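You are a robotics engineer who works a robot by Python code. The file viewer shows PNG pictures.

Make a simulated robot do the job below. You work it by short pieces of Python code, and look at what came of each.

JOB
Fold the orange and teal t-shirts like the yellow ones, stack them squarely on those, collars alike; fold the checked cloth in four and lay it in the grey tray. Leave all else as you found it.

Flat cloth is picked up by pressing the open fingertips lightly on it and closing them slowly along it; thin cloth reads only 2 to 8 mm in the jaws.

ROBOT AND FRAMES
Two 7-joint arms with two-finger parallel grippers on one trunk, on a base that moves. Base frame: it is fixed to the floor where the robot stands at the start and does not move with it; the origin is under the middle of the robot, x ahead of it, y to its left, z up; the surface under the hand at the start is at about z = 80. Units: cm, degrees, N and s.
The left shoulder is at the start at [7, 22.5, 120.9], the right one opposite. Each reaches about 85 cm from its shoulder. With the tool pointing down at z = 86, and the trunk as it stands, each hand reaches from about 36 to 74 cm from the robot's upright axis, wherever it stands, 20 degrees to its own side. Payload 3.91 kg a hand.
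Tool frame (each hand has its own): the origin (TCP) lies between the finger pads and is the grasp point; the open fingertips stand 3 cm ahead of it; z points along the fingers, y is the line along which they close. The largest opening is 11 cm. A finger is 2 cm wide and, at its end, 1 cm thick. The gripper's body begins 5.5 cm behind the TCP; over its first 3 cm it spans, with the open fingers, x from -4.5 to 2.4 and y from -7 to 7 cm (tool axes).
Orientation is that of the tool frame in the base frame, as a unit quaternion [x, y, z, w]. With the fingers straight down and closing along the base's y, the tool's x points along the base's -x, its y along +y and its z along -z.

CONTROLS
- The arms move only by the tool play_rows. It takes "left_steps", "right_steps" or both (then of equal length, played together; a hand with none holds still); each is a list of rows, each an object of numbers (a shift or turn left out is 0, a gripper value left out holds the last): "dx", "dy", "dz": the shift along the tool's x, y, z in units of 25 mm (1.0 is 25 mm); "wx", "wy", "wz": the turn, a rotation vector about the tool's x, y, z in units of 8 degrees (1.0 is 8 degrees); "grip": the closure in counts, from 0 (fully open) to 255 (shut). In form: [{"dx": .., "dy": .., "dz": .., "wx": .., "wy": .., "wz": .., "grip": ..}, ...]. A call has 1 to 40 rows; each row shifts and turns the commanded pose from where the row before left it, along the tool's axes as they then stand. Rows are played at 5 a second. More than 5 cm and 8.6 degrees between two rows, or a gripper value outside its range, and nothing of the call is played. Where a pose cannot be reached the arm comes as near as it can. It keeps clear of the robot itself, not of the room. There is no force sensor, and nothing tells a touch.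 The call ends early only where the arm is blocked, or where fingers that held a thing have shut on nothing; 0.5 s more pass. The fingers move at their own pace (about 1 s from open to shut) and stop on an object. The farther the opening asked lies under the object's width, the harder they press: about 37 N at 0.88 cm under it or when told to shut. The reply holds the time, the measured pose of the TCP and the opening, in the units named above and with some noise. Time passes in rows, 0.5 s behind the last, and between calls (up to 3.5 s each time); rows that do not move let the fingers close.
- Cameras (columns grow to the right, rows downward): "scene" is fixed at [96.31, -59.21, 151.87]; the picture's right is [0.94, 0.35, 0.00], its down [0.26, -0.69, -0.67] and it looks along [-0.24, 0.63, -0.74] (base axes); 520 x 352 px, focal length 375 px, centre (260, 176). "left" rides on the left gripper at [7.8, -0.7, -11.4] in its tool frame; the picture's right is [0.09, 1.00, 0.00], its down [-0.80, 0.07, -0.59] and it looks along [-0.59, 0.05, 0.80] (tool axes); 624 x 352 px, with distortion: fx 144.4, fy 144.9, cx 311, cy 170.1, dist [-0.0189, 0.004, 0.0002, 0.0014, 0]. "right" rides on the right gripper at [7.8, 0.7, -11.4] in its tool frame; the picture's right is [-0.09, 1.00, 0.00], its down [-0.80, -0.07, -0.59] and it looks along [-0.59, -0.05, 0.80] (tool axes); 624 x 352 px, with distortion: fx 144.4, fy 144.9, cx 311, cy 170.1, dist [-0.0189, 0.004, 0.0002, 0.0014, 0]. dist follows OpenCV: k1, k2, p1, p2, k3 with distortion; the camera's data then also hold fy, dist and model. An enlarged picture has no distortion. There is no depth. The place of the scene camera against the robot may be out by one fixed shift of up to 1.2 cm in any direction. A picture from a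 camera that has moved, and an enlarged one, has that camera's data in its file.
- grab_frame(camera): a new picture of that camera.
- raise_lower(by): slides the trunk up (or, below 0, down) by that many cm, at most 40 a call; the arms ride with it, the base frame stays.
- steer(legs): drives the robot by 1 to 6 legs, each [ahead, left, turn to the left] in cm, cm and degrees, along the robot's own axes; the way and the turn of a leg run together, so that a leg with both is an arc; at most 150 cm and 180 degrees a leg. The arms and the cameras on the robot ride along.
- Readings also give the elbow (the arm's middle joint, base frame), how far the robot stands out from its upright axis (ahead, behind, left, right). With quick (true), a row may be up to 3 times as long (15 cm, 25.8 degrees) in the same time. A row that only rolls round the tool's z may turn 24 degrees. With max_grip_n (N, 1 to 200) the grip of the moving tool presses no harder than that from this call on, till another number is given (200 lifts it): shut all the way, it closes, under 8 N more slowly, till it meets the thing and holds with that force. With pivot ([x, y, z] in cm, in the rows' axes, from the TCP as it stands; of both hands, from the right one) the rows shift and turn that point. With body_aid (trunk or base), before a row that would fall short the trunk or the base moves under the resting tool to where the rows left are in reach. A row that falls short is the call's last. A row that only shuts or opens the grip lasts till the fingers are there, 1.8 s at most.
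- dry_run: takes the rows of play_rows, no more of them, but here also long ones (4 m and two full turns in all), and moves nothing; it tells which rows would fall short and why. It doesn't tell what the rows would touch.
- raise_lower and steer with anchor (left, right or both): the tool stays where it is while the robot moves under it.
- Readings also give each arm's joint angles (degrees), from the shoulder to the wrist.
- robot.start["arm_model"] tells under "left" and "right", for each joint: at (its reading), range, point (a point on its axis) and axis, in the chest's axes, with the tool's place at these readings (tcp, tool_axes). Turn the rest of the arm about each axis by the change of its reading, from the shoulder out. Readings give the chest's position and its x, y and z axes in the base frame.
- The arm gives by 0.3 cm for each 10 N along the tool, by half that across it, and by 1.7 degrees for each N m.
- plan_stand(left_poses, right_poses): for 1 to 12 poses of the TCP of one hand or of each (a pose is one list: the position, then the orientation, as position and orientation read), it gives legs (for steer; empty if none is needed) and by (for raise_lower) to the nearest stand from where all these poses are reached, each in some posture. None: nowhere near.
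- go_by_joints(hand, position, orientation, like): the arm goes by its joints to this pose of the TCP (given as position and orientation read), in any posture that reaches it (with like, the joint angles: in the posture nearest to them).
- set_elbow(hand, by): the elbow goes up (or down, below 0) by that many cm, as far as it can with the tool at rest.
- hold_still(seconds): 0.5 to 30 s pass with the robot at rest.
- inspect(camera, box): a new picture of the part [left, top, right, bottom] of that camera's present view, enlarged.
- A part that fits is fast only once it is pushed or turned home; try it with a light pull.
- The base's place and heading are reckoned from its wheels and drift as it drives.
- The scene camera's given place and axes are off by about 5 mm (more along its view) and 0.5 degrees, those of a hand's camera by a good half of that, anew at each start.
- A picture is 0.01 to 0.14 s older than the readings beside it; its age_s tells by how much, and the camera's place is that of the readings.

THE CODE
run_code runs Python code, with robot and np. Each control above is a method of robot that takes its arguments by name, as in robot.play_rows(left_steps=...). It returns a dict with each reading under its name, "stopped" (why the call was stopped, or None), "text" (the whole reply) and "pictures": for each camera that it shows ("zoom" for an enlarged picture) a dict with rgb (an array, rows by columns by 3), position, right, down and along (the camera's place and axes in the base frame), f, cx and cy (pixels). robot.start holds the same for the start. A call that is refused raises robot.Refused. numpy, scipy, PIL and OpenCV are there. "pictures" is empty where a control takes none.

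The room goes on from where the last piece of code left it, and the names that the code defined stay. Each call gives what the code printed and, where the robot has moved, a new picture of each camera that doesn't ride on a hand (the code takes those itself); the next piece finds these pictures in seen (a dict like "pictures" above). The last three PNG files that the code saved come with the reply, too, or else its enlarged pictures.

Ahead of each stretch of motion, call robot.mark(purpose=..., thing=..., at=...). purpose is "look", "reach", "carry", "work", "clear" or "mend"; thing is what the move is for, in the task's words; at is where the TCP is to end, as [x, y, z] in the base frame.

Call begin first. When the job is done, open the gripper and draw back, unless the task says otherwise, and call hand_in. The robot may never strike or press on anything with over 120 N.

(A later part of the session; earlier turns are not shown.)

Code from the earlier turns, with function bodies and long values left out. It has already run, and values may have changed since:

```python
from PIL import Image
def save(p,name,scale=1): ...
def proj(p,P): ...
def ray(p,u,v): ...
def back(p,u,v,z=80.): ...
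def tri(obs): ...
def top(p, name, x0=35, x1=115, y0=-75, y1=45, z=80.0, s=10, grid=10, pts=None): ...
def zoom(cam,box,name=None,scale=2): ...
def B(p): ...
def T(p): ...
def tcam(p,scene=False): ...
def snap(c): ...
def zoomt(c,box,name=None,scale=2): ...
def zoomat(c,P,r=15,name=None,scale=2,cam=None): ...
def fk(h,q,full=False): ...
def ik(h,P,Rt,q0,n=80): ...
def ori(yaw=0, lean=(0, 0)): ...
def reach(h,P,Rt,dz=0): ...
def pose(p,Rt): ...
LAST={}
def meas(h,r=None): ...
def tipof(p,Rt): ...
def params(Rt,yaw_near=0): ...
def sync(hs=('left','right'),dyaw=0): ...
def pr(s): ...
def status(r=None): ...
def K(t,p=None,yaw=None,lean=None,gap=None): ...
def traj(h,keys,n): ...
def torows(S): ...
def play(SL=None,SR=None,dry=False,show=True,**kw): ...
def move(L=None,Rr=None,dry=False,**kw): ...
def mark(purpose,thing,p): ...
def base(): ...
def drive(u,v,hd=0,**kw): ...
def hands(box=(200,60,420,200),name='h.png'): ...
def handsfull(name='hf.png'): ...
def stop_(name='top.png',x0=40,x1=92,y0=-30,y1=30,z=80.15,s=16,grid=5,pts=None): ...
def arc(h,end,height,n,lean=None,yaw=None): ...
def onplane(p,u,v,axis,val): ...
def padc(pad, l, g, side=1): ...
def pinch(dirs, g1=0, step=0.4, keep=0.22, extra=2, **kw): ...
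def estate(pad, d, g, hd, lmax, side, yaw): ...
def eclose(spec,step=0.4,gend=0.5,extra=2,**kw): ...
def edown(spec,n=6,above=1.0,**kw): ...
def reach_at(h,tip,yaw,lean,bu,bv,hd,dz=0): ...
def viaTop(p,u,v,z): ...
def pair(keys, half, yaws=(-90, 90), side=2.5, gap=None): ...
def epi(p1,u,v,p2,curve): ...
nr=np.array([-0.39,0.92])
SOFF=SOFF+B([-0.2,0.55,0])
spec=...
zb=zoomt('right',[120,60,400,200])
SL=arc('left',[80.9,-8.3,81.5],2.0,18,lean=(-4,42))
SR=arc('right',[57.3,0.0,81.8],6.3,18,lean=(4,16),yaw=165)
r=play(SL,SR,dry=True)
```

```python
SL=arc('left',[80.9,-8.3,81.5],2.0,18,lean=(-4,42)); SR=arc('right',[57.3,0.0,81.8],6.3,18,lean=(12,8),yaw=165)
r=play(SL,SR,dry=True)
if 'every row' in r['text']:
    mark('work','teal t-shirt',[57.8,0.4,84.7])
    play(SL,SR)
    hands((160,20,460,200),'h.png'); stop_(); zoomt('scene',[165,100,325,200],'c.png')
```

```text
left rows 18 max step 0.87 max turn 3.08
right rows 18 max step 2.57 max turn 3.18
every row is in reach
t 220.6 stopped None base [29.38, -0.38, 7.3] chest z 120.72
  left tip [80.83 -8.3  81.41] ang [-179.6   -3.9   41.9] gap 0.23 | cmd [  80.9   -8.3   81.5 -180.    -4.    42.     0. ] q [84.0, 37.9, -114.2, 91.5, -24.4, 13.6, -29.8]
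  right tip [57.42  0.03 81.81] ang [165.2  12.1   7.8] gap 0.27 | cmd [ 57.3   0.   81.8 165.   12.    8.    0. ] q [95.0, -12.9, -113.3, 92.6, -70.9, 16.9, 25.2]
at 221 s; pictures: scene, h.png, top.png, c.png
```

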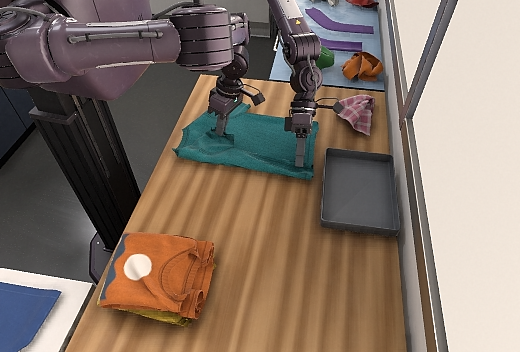

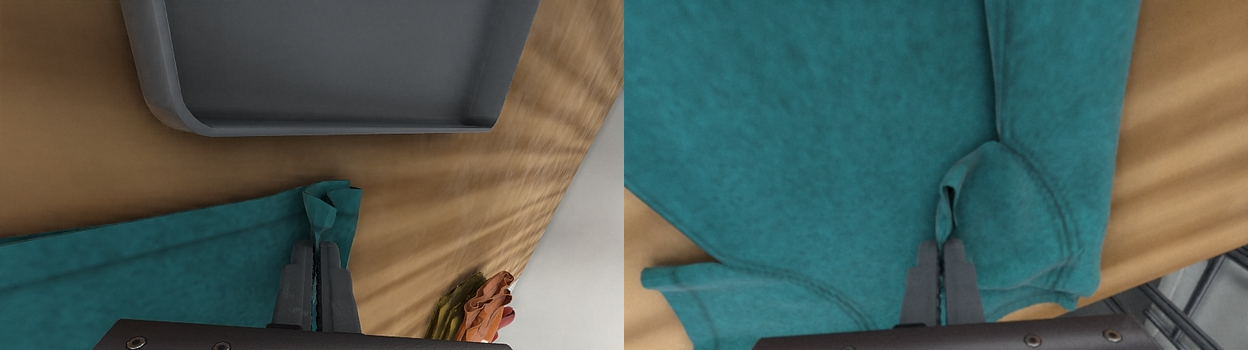

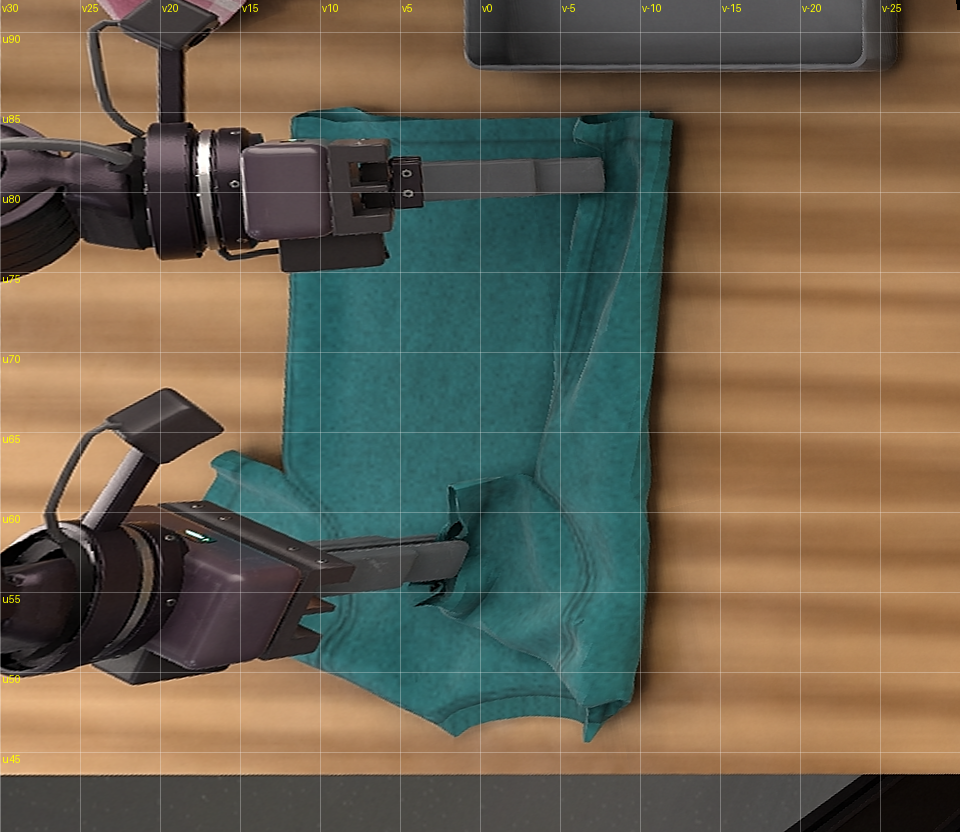

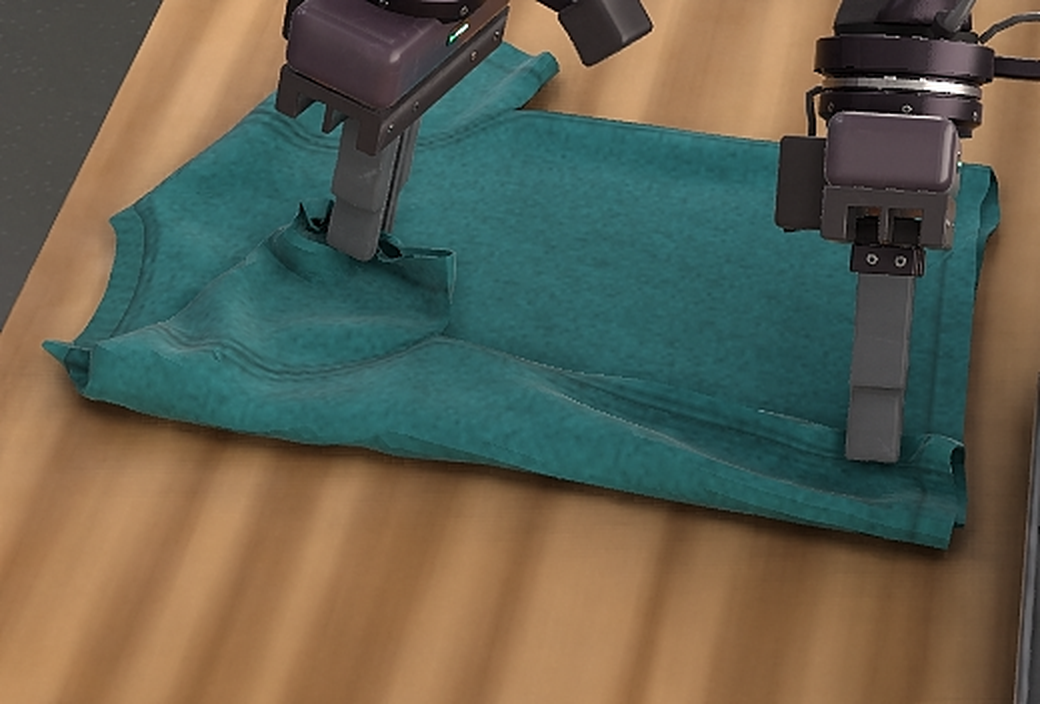

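```python
Lk=[K(4,[80.9,-6.0,81.4],gap=0),K(7,[80.9,-6.5,82.3],gap=2.4),K(10,[80.9,-2.8,84.2]),K(15,[78,6,87],lean=(-4,15))]
Rk=[K(4,[57.3,0.2,81.8],gap=0),K(7,[57.3,1.1,82.1],gap=3,lean=(12,6)),K(10,[57.6,1.8,84.5]),K(15,[57,-5,87],lean=(8,0),yaw=180)]
r=move(Lk,Rk,dry=True)
if 'every row' in r['text']:
    mark('clear','teal t-shirt',[57,-5,90])
    move(Lk,Rk)
    hands((160,20,460,200),'h.png'); stop_(); zoomt('scene',[165,100,325,200],'c.png')
```

```text
left rows 15 max step 2.45 max turn 1.8
right rows 15 max step 2.15 max turn 1.38
every row is in reach
t 224.2 stopped None base [29.38, -0.38, 7.3] chest z 120.65
  left tip [77.91  5.96 86.91] ang [-179.5   -4.1   15.2] gap 2.38 | cmd [  78.     6.    87.  -180.    -4.    15.     2.4] q [106.8, 46.8, -122.0, 107.6, -52.5, 8.1, -25.3]
  right tip [57.14 -4.96 87.04] ang [180.    7.6   0.1] gap 3.0 | cmd [ 57.  -5.  87. 180.   8.   0.   3.] q [102.3, 5.3, -108.6, 115.3, -67.2, 11.0, 15.1]
at 224 s; pictures: scene, h.png, top.png, c.png
```

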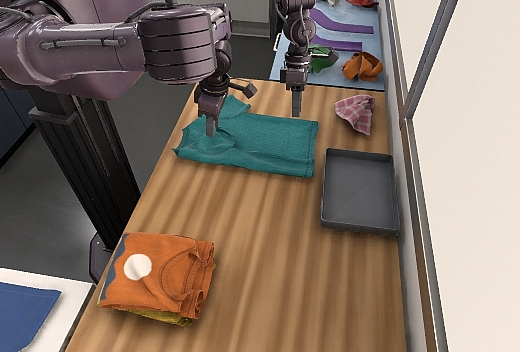

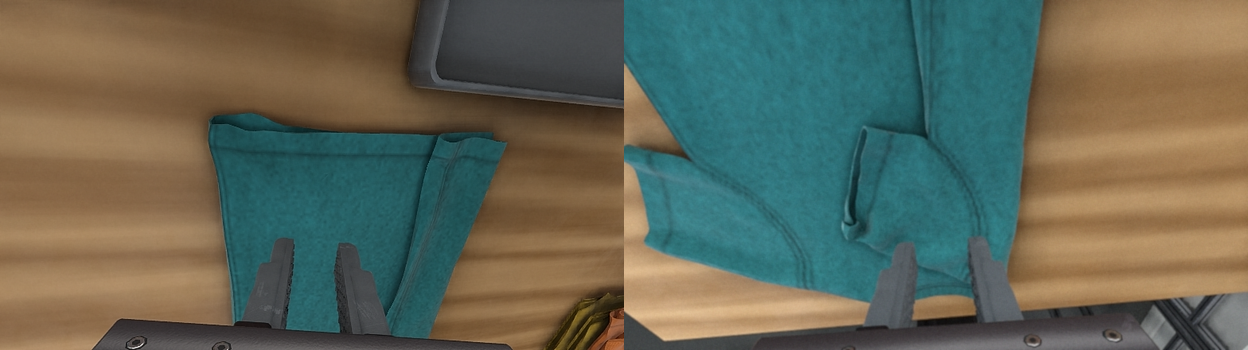

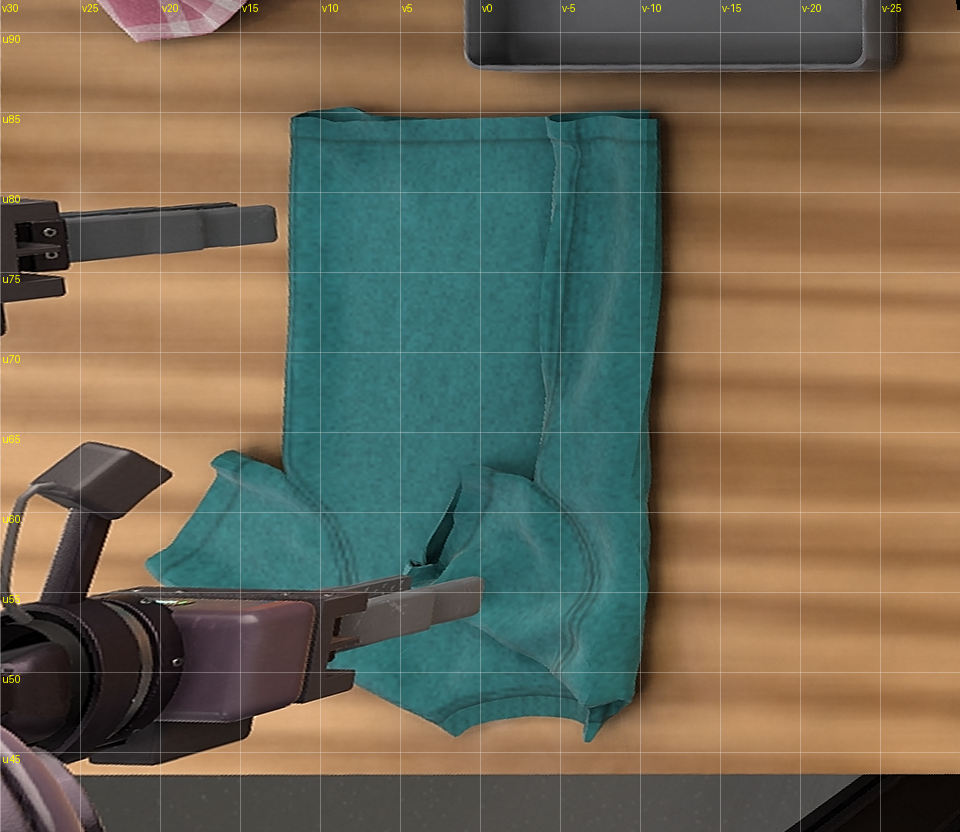

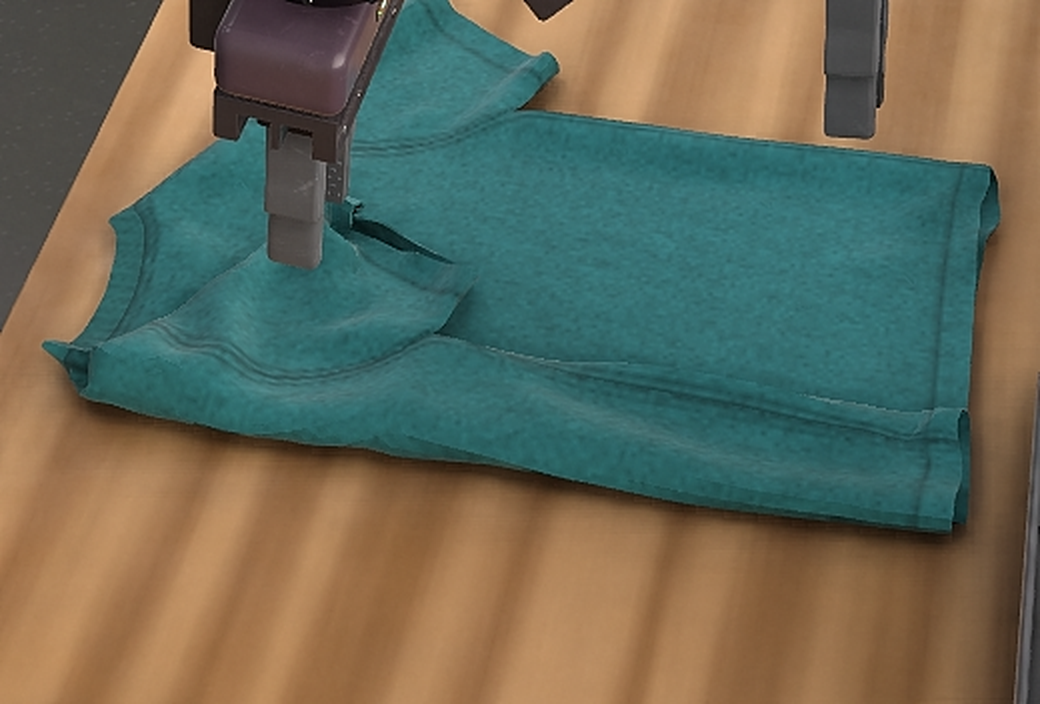

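```python
nl=np.array([-0.52,-0.85]); cL=np.array([59.2,18.8])+nl*1.0
mark('reach','teal t-shirt',[*cL,85.6])
drive(28.5,2,4)
Lk=[K(6,[72,27,88]),K(12,[61,24,87]),K(18,[*cL,82.6],yaw=-211,lean=tuple(-4*nl),gap=2.8)]
Rk=[K(6,[61,-4,88]),K(12,[77,0,87]),K(18,[80.7,11.0,82.5],yaw=180,lean=(-5,3),gap=2.8)]
r=move(Lk,Rk,dry=True)
if 'every row' in r['text']:
    move(Lk,Rk)
    a,b=hands((230,70,390,190))
    x=top(a,None,x0=52,x1=68,y0=10,y1=26,s=32,grid=1,z=80.3); y=top(b,None,x0=72,x1=88,y0=2,y1=18,s=32,grid=1,z=80.3)
    Image.fromarray(np.hstack([np.array(x),np.array(y)])).save('a.png')
```

```text
t 225.9 stopped None base [27.45, 7.51, 15.2] chest z 120.65
  left tip [75.5  20.78 86.91] ang [-171.6   -6.1   14.4] gap 2.38 | cmd [  75.5    20.78   86.91 -171.55   -6.09   14.41    2.4 ] q [106.8, 46.7, -122.0, 107.6, -52.5, 8.1, -25.2]
  right tip [56.4   7.02 86.98] ang [188.    7.6   1.3] gap 3.0 | cmd [ 56.4    7.02  86.98 187.95   7.61   1.28   3.  ] q [102.3, 5.4, -108.7, 115.4, -67.2, 10.9, 15.1]
(array([28.38591899,  2.03524028]), 4.0)
left rows 18 max step 2.38 max turn 2.3
right rows 18 max step 3.42 max turn 0.84
every row is in reach
t 229.9 stopped None base [27.46, 7.5, 15.2] chest z 120.67
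  left tip [58.62 17.89 82.65] ang [-211.1    2.2    3.6] gap 2.65 | cmd [  58.68   17.95   82.6  -211.      2.08    3.4     2.8 ] q [100.3, 41.9, -121.3, 130.2, -63.1, -6.8, -41.5]
  right tip [80.71 10.96 82.45] ang [179.9  -4.9   2.8] gap 3.0 | cmd [ 80.7  11.   82.5 180.   -5.    3.    2.8] q [96.5, -8.7, -120.4, 64.4, -65.5, 13.4, -10.4]
at 230 s; pictures: scene, h.png, a.png
```

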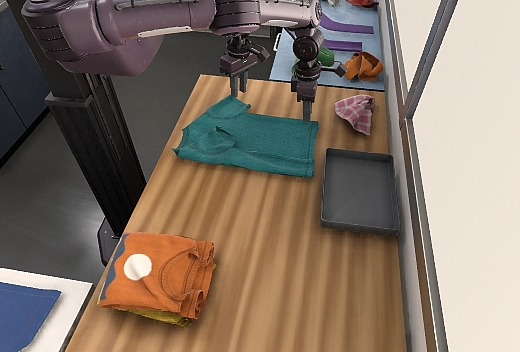

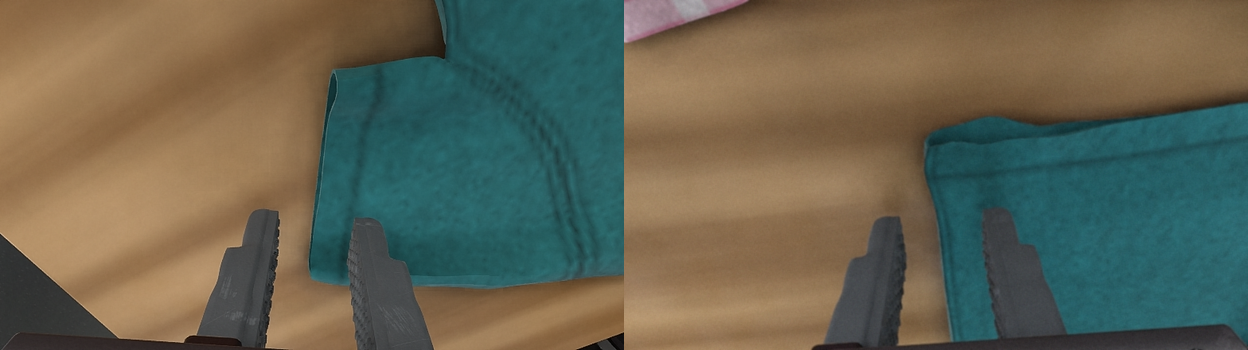

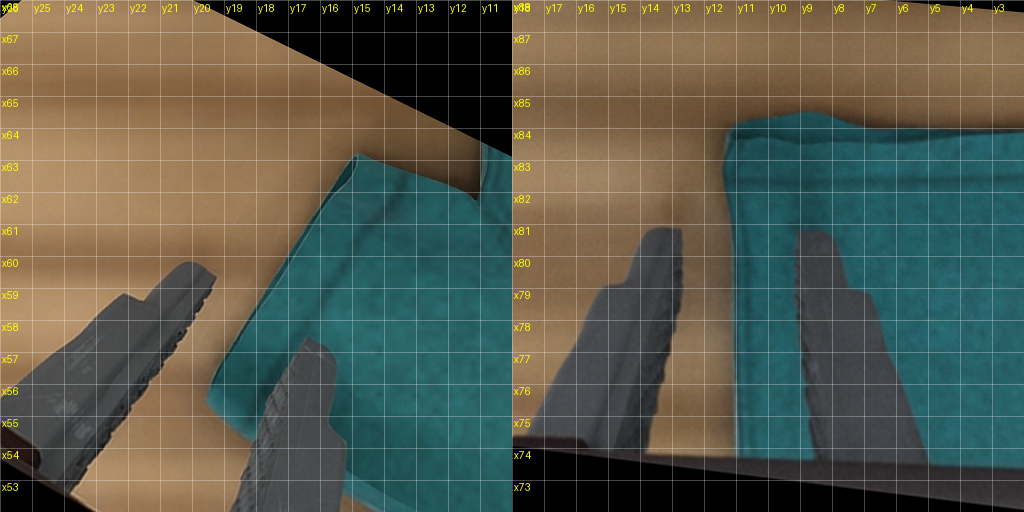

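```python
SOFF=SOFF+B([-0.6,-0.9,0])
sync()
spec={'right':dict(pad=[80.4,8.8,80.12],d=(0,-1),g=2.7,hd=0.22,lmax=5,side=(-3,0),yaw=180,gend=0.4),
      'left':dict(pad=[57.1,15.85,80.08],d=nl,g=2.7,hd=0.22,lmax=5,side=(0,0),yaw=-211,gend=0.4)}
mark('reach','teal t-shirt',[57.8,17,83])
edown(spec,n=5,above=0.7,show=False)
mark('work','teal t-shirt',[57.3,16.2,83])
eclose(spec)
hands((260,110,360,180),'a.png'); stop_();
```

```text
t 233.2 stopped None base [27.46, 7.5, 15.2] chest z 120.67
  left tip [57.28 15.99 80.16] ang [-211.     2.5    4.3] gap 0.39 | cmd [  57.2    16.02   80.06 -211.      2.61    4.27    0.  ] q [95.3, 38.2, -121.9, 128.7, -60.5, -11.2, -39.9]
  right tip [80.45  9.01 80.26] ang [179.8  -3.1   4.9] gap 0.27 | cmd [ 80.4   9.   80.1 180.   -3.    5.    0. ] q [94.1, -8.7, -122.5, 62.6, -65.9, 14.1, -12.1]
at 233 s; pictures: scene, a.png, top.png
```

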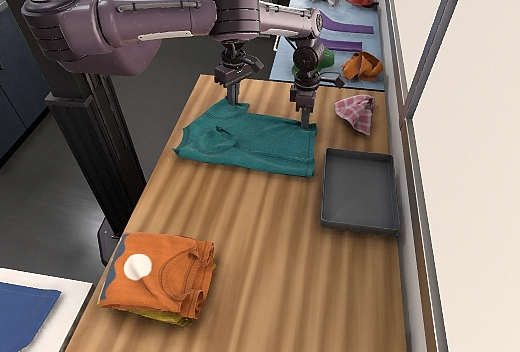

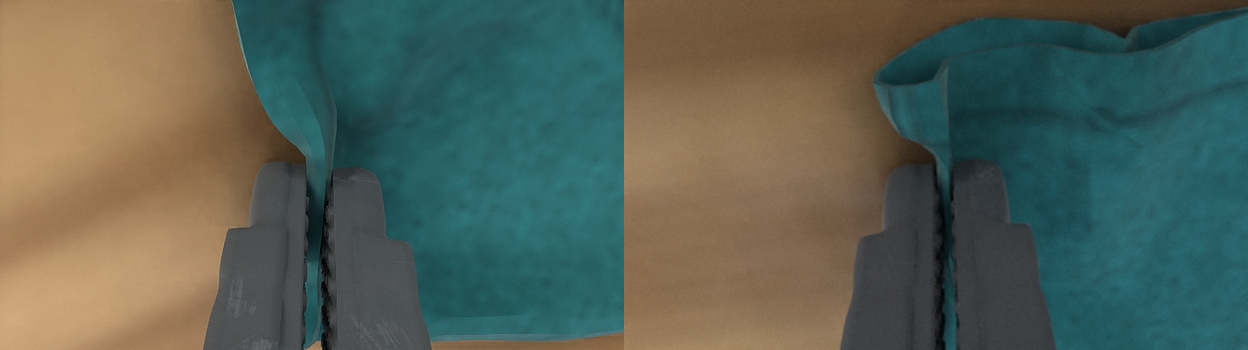

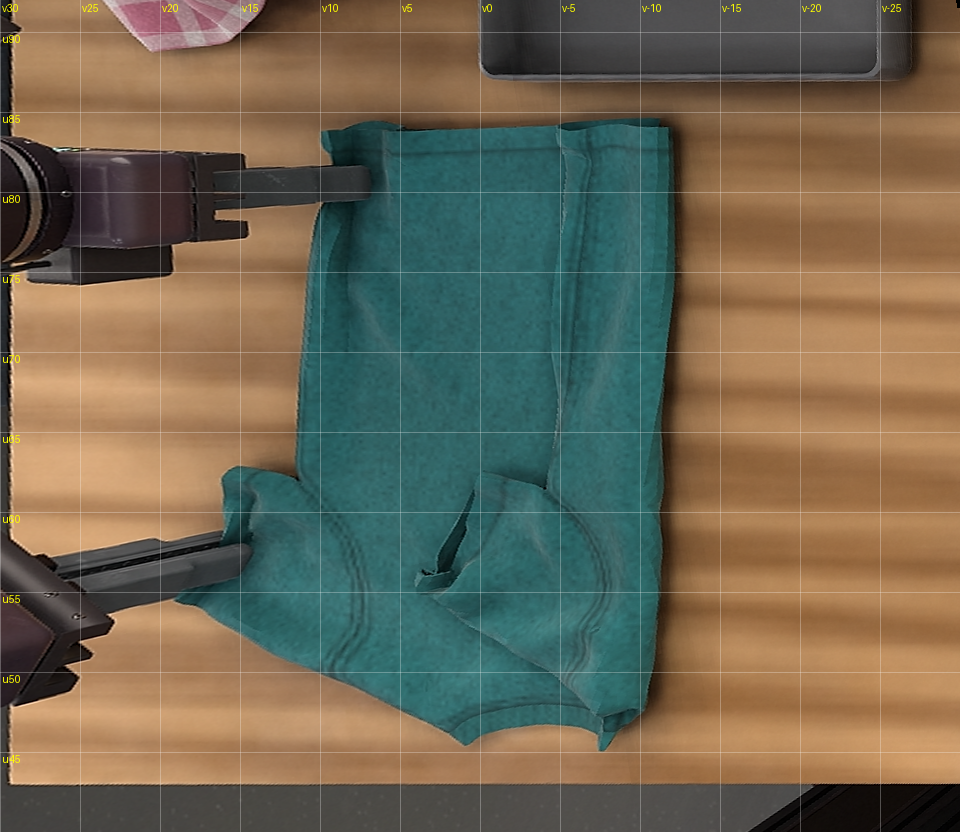

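```python
SL=arc('left',[56.6,-5.0,82.8],6.0,18,lean=(12,-8),yaw=-165); SR=arc('right',[80.4,-1.2,81.5],2.8,18,lean=(-4,-42))
r=play(SL,SR,dry=True)
if 'every row' in r['text']:
    mark('work','teal t-shirt',[57.2,-5.4,85.7])
    play(SL,SR)
    hands((160,20,460,200),'h.png'); stop_(); zoomt('scene',[165,100,325,200],'c.png')
```

```text
left rows 18 max step 2.35 max turn 3.4
right rows 18 max step 1.28 max turn 3.26
every row is in reach
t 237.9 stopped None base [27.46, 7.5, 15.2] chest z 120.62
  left tip [56.8  -4.98 82.71] ang [-165.1   11.9   -7.8] gap 0.35 | cmd [  56.6   -5.    82.8 -165.    12.    -8.     0. ] q [95.7, -14.3, -111.8, 92.2, -71.9, 17.7, 26.2]
  right tip [80.33 -1.09 81.48] ang [179.9  -4.1 -41.6] gap 0.27 | cmd [ 80.4  -1.2  81.5 180.   -4.  -42.    0. ] q [86.1, 45.9, -116.8, 94.8, -24.4, 16.4, -33.8]
at 238 s; pictures: scene, h.png, top.png, c.png
```

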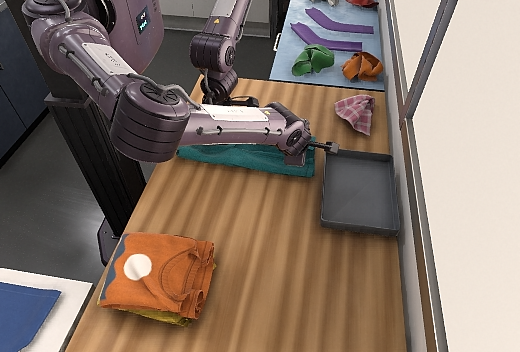

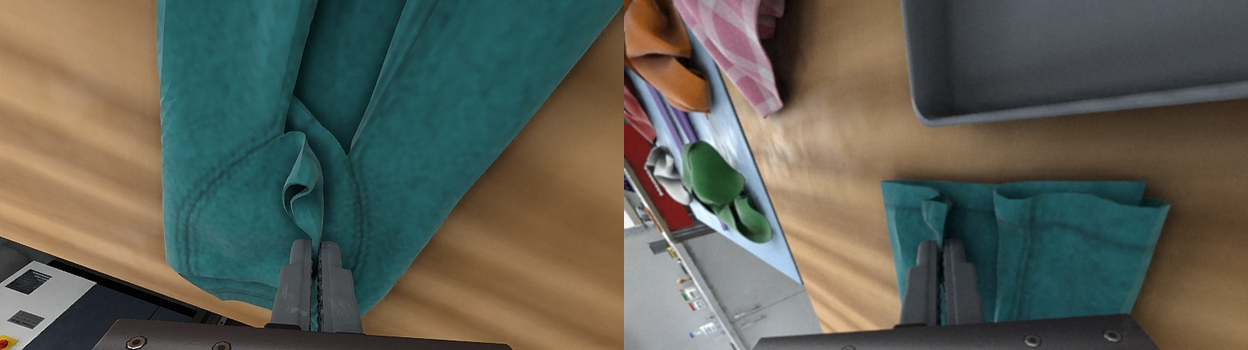

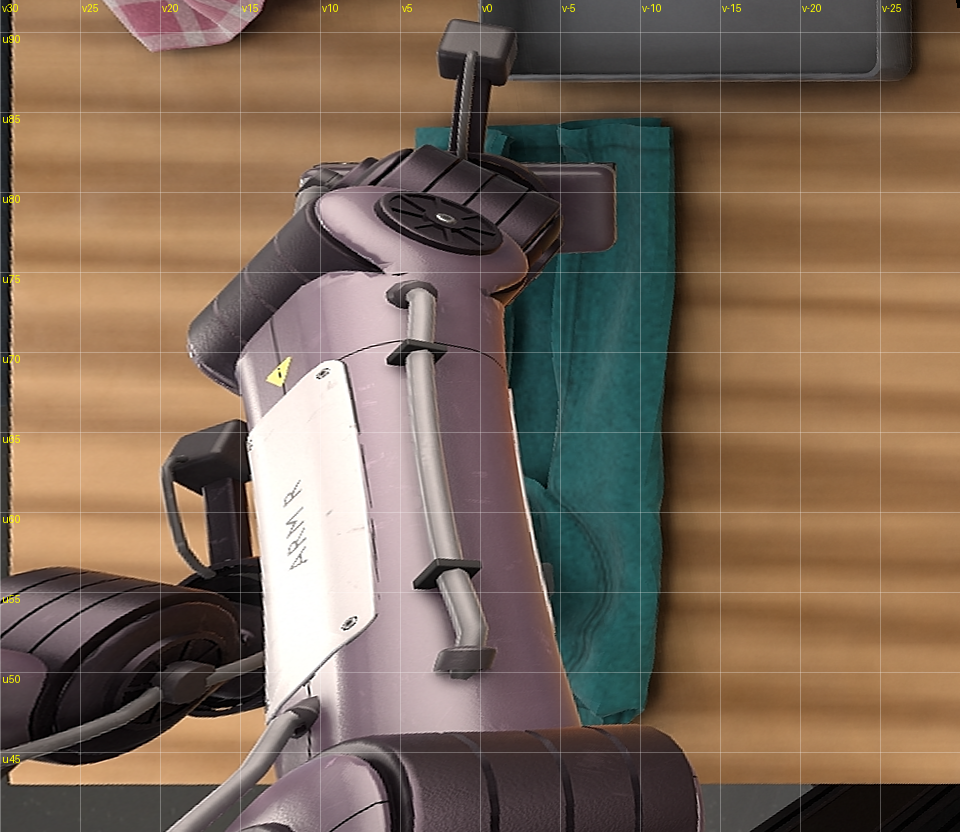

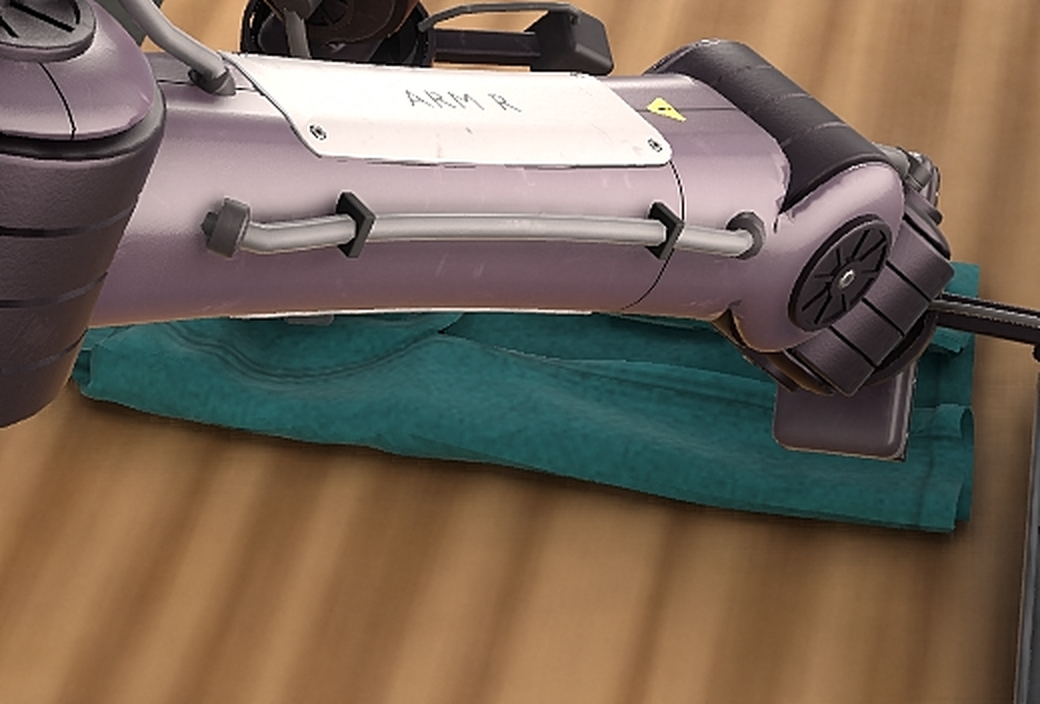

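```python
Lk=[K(1,gap=0),K(4,[56.6,-6.0,83.1],gap=3,lean=(12,-6)),K(7,[56.9,-7,85.5]),K(14,[55,1,88],lean=(6,0),yaw=-180)]
Rk=[K(1,gap=0),K(4,[80.4,-0.7,82.3],gap=2.4),K(7,[80.4,-4.4,84.2]),K(14,[76,-14,87],lean=(-2,-10),yaw=150)]
r=move(Lk,Rk,dry=True)
if 'every row' in r['text']:
    mark('clear','teal t-shirt',[55,1,91])
    move(Lk,Rk)
    hands((160,20,460,200),'h.png'); stop_(); zoomt('scene',[165,100,325,200],'c.png')
```

```text
left rows 14 max step 1.83 max turn 1.39
right rows 14 max step 1.99 max turn 3.12
every row is in reach
t 241.0 stopped None base [27.45, 7.5, 15.2] chest z 120.62
  left tip [55.16  1.09 87.95] ang [-179.9    5.7   -0.2] gap 2.96 | cmd [  55.    1.   88. -180.    6.    0.    3.] q [103.5, 4.6, -106.8, 119.7, -68.2, 9.3, 20.0]
  right tip [ 75.95 -13.9   87.07] ang [149.7  -2.   -9.9] gap 2.42 | cmd [ 76.  -14.   87.  150.   -2.  -10.    2.4] q [105.9, 51.2, -118.9, 109.6, -61.6, 6.8, 1.8]
at 241 s; pictures: scene, h.png, top.png, c.png
```

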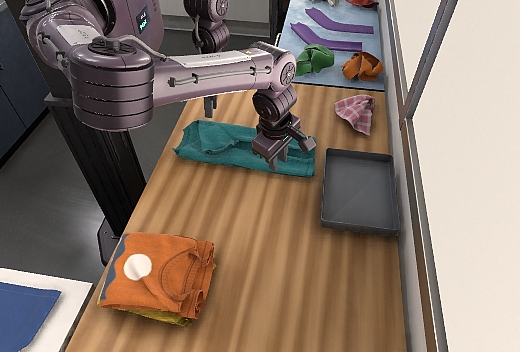

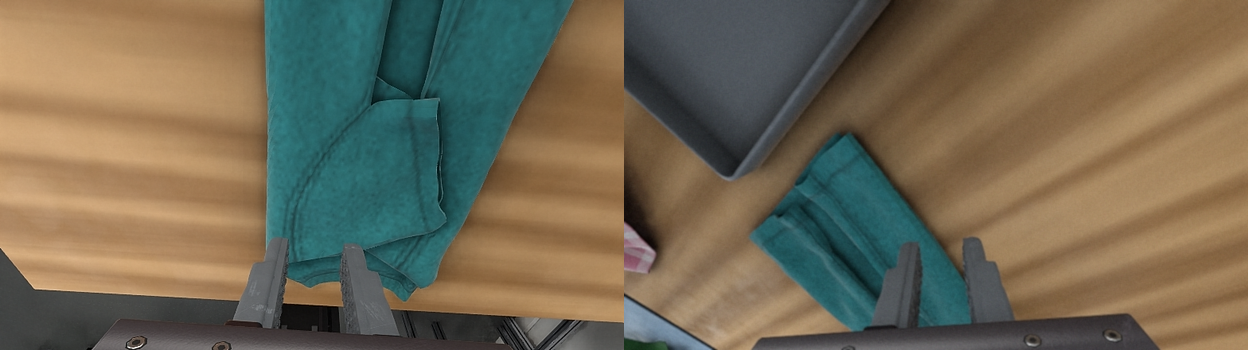

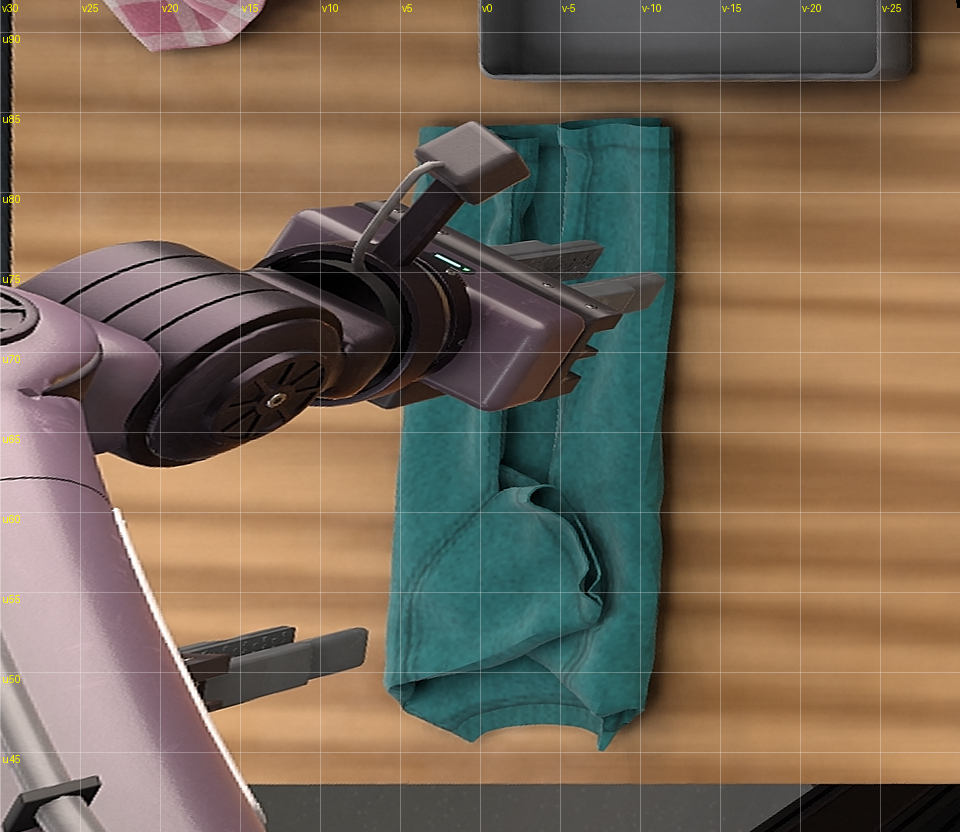

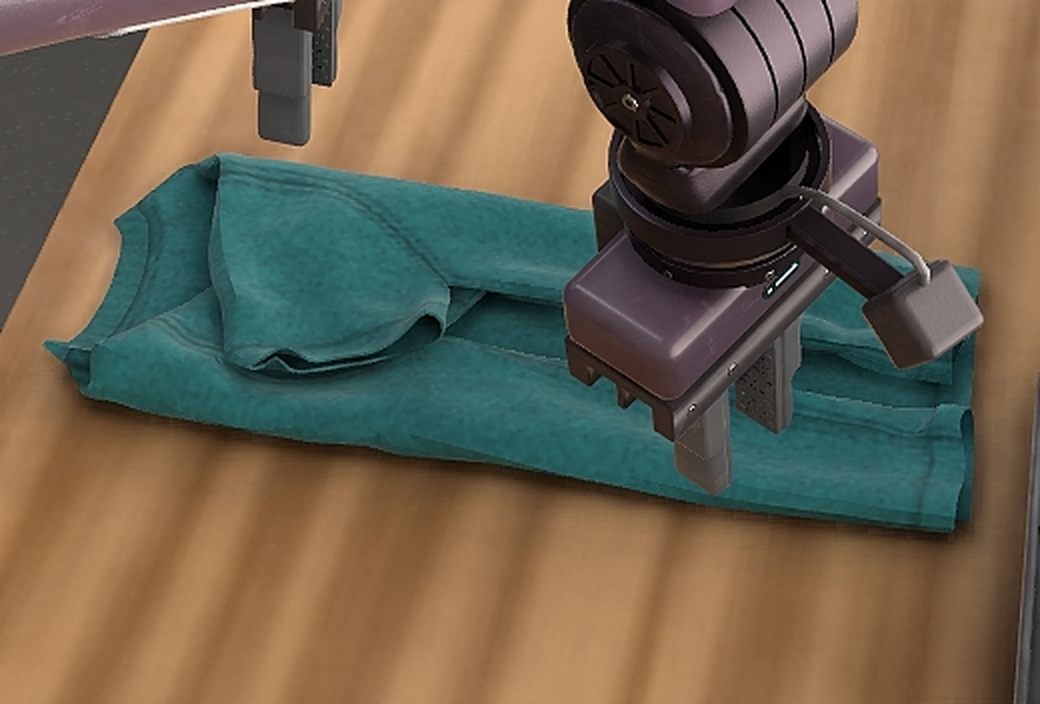

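```python
Lk=[K(8,[69,5,88]),K(18,[82.4,1.6,85],yaw=-90,lean=(4,2),gap=3.1)]
Rk=[K(8,[80,-14,87]),K(18,[82.4,-10.4,85],yaw=90,lean=(4,-2),gap=3.1)]
r=move(Lk,Rk,dry=True)
if 'every row' in r['text']:
    mark('reach','teal t-shirt',[82.6,1.6,88])
    move(Lk,Rk)
    a,b=hands((230,70,390,190))
    x=top(a,None,x0=74,x1=92,y0=-9,y1=9,s=30,grid=1,z=80.5); y=top(b,None,x0=74,x1=92,y0=-18,y1=0,s=30,grid=1,z=80.5)
    Image.fromarray(np.hstack([np.array(x),np.array(y)])).save('a.png')
```

```text
left rows 18 max step 2.42 max turn 5.0
right rows 18 max step 0.7 max turn 3.4
every row is in reach
t 245.8 stopped None base [27.46, 7.5, 15.2] chest z 121.02
  left tip [82.47  1.75 85.03] ang [-89.8   4.1   1.7] gap 2.96 | cmd [ 82.4   1.6  85.  -90.    4.    2.    3.1] q [94.0, -6.2, -114.1, 54.6, -72.4, 21.4, 58.7]
  right tip [ 82.42 -10.31  85.08] ang [89.8  4.2 -2. ] gap 3.0 | cmd [ 82.4 -10.4  85.   90.    4.   -2.    3.1] q [95.9, 29.3, -111.7, 80.9, -72.7, 12.4, 56.0]
at 246 s; pictures: scene, h.png, a.png
```

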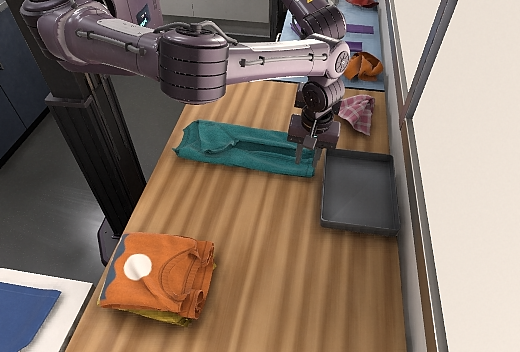

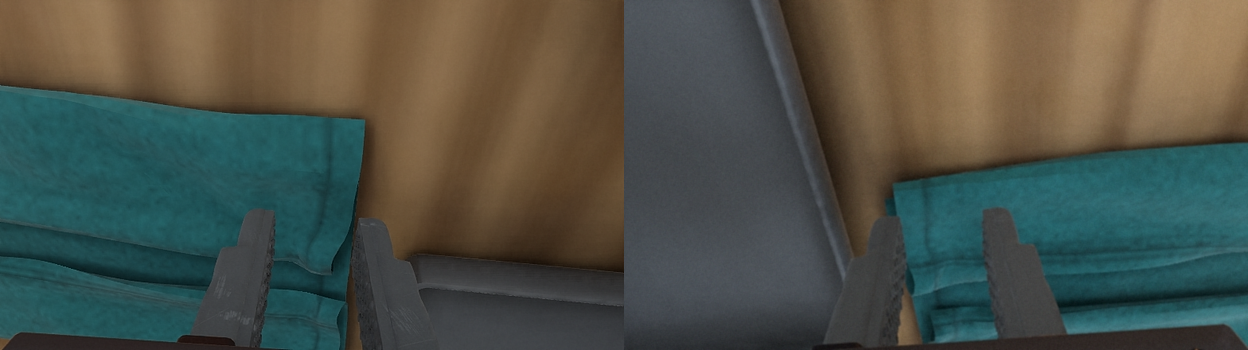

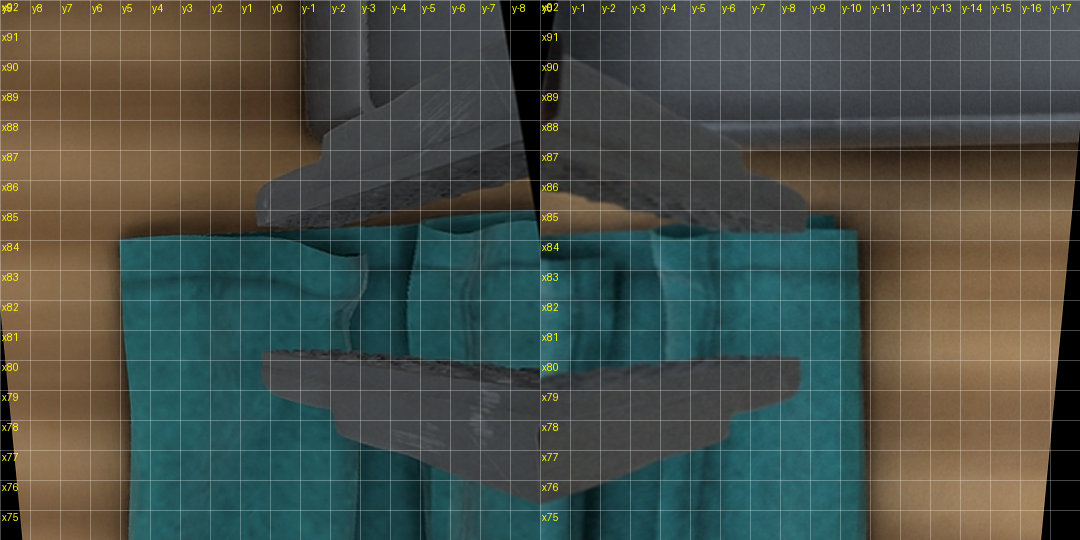

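```python
s=snap('scene'); a=snap('left'); b=snap('right')
ims=[np.array(top(p,None,x0=70,x1=106,y0=-28,y1=30,s=11,grid=5,z=80.3)) for p in(s,a,b)]
Image.fromarray(np.vstack(ims)).save('a.png')
print(SOFF,T(SOFF),s['position'],a['position'],b['position'])
```

```text
[-1.0967821  -1.24872179  0.        ] [-1.31843872 -1.01190731  0.        ] [ 81.66848825 -77.79310522 151.87      ] [82.80671928  9.98627771 99.12      ] [ 82.74379169 -18.54487088  99.23      ]
at 246 s; pictures: a.png
```

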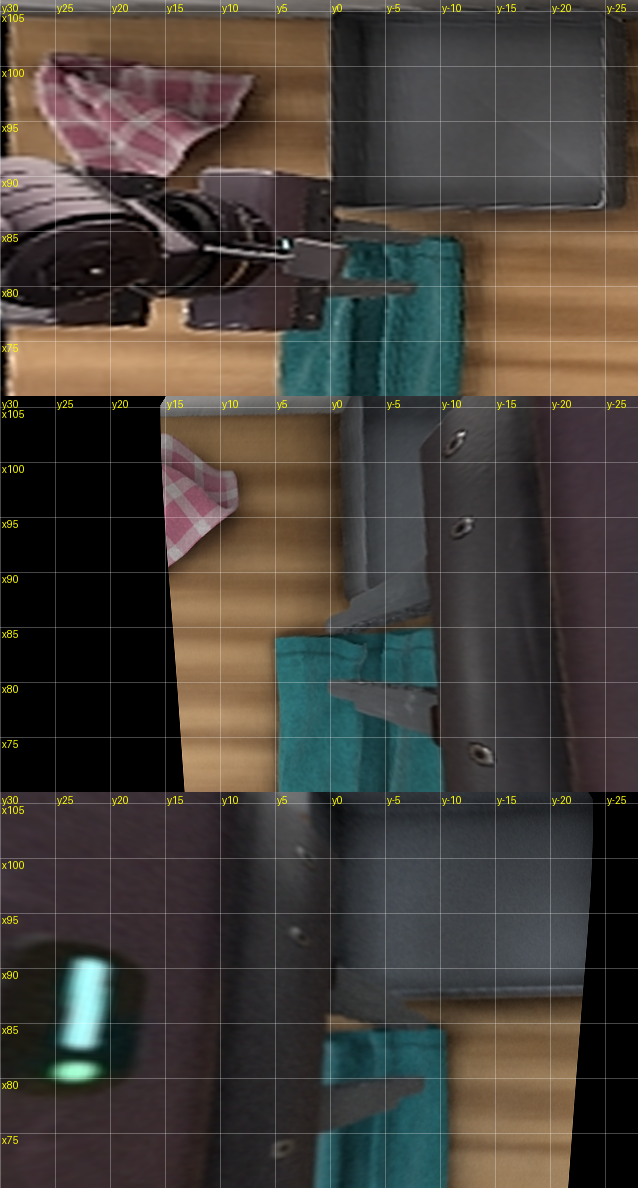

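```python
SOFF=SOFF+B([0.3,1.4,0])
sync()
mark('work','teal t-shirt',[74,3,83.4])
Lk=[K(4,[80.8,3.0,81.5],lean=(0,2)),K(6,[80.8,3.0,80.42]),K(7,[80.8,3.0,80.42]),K(15,[73.8,3.4,80.42])]
Rk=[K(4,[81.2,-8.9,81.5],lean=(0,-2)),K(6,[81.2,-8.9,80.42]),K(7,[81.2,-8.9,80.42]),K(15,[74.0,-8.5,80.42])]
r=move(Lk,Rk,dry=True)
if 'every row' in r['text']:
    move(Lk,Rk)
    a,b=hands((230,70,390,190))
    x=top(a,None,x0=68,x1=86,y0=-9,y1=9,s=30,grid=1,z=80.5); y=top(b,None,x0=68,x1=86,y0=-18,y1=0,s=30,grid=1,z=80.5)
    Image.fromarray(np.hstack([np.array(x),np.array(y)])).save('a.png'); zoomt('scene',[140,100,320,200],'c.png')
```

```text
left rows 15 max step 1.4 max turn 1.02
right rows 15 max step 1.37 max turn 1.05
every row is in reach
t 249.0 stopped None base [27.46, 7.5, 15.2] chest z 120.93
  left tip [73.79  3.43 80.46] ang [-89.8  -0.5   2.2] gap 2.96 | cmd [ 73.8    3.4   80.42 -89.83   0.     2.     3.1 ] q [90.9, 8.0, -112.1, 86.4, -65.8, 2.1, 74.9]
  right tip [74.03 -8.55 80.51] ang [89.9 -0.5 -2.1] gap 3.0 | cmd [74.   -8.5  80.42 89.76  0.   -2.    3.1 ] q [91.0, 36.1, -112.1, 102.6, -66.5, -3.8, 69.8]
at 249 s; pictures: scene, h.png, a.png, c.png
```

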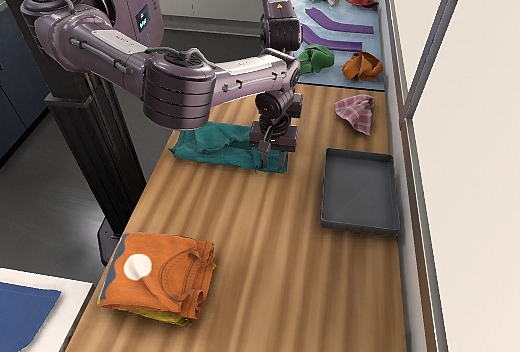

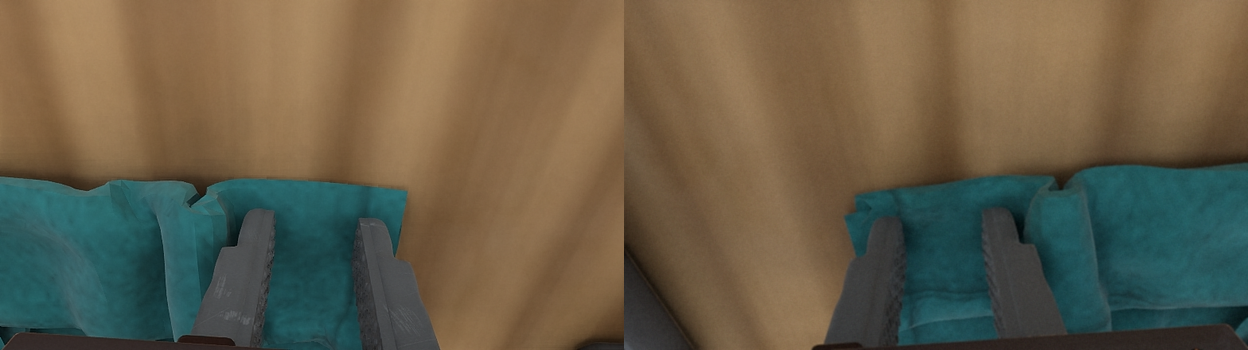

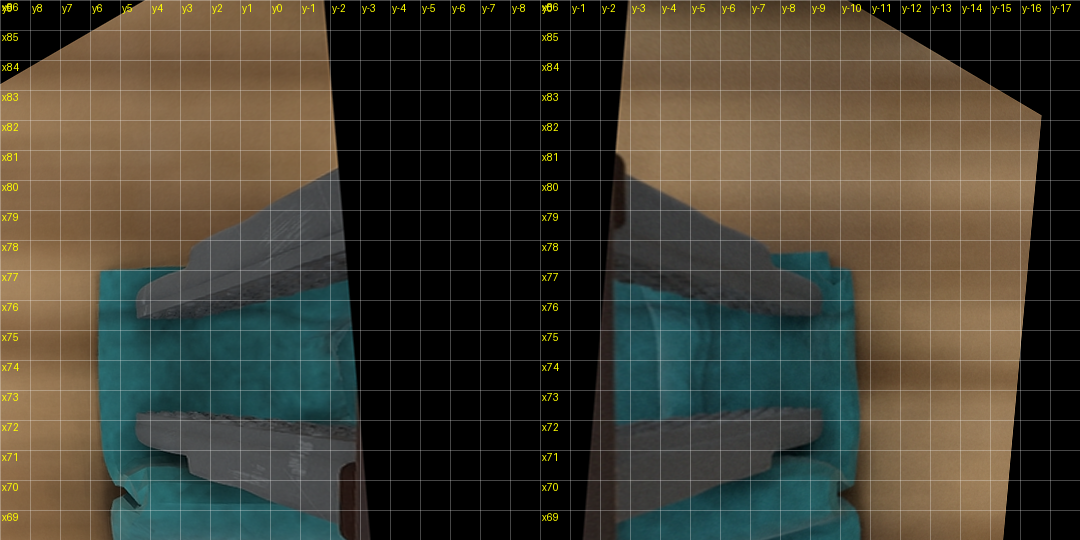

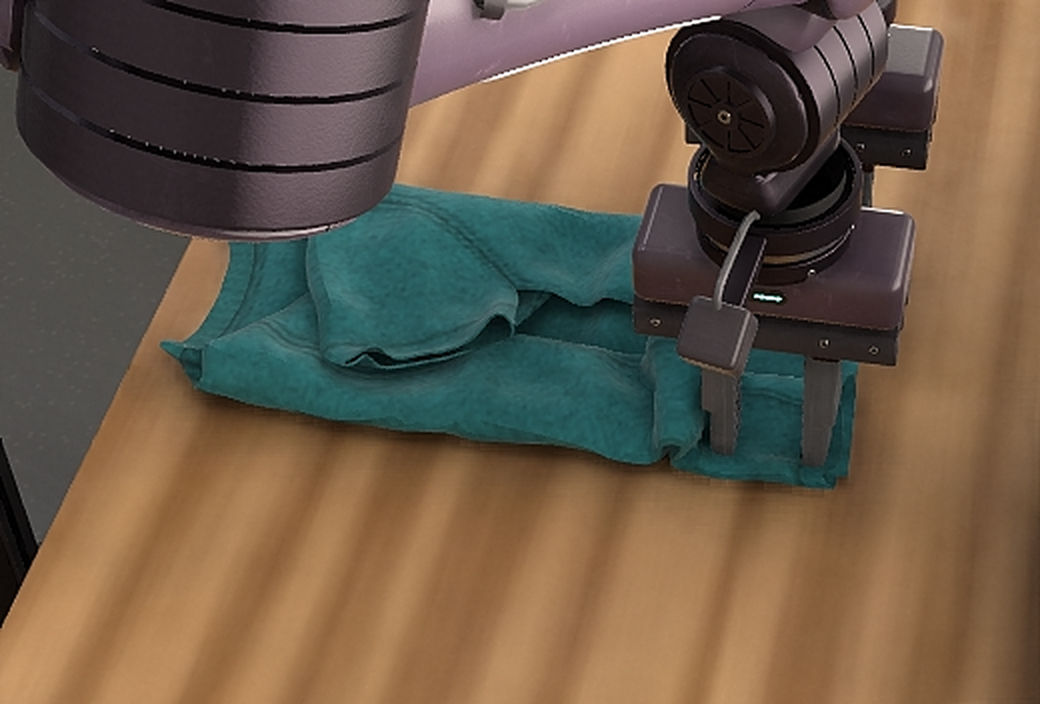

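```python
mark('mend','teal t-shirt',[79.5,3,83.4])
move([K(8,[79.7,3.1,80.42])],[K(8,[80.0,-8.8,80.42])])
a,b=hands((200,70,420,190)); zoomt('scene',[140,100,320,200],'c.png');
x=top(a,None,x0=68,x1=89,y0=-9,y1=9,s=28,grid=1,z=80.5); y=top(b,None,x0=68,x1=89,y0=-18,y1=0,s=28,grid=1,z=80.5)
Image.fromarray(np.hstack([np.array(x),np.array(y)])).save('a.png');
```

```text
t 251.0 stopped None base [27.46, 7.5, 15.2] chest z 120.93
  left tip [79.63  3.17 80.48] ang [-89.8  -0.3   2.1] gap 2.96 | cmd [ 79.7    3.1   80.42 -89.83   0.     2.     3.1 ] q [90.3, 2.2, -113.2, 70.0, -65.9, 8.4, 65.7]
  right tip [79.96 -8.83 80.5 ] ang [89.9 -0.4 -2.1] gap 3.0 | cmd [80.   -8.8  80.42 89.76  0.   -2.    3.1 ] q [90.6, 31.3, -111.6, 88.4, -66.7, 1.6, 61.5]
at 251 s; pictures: scene, h.png, c.png, a.png
```

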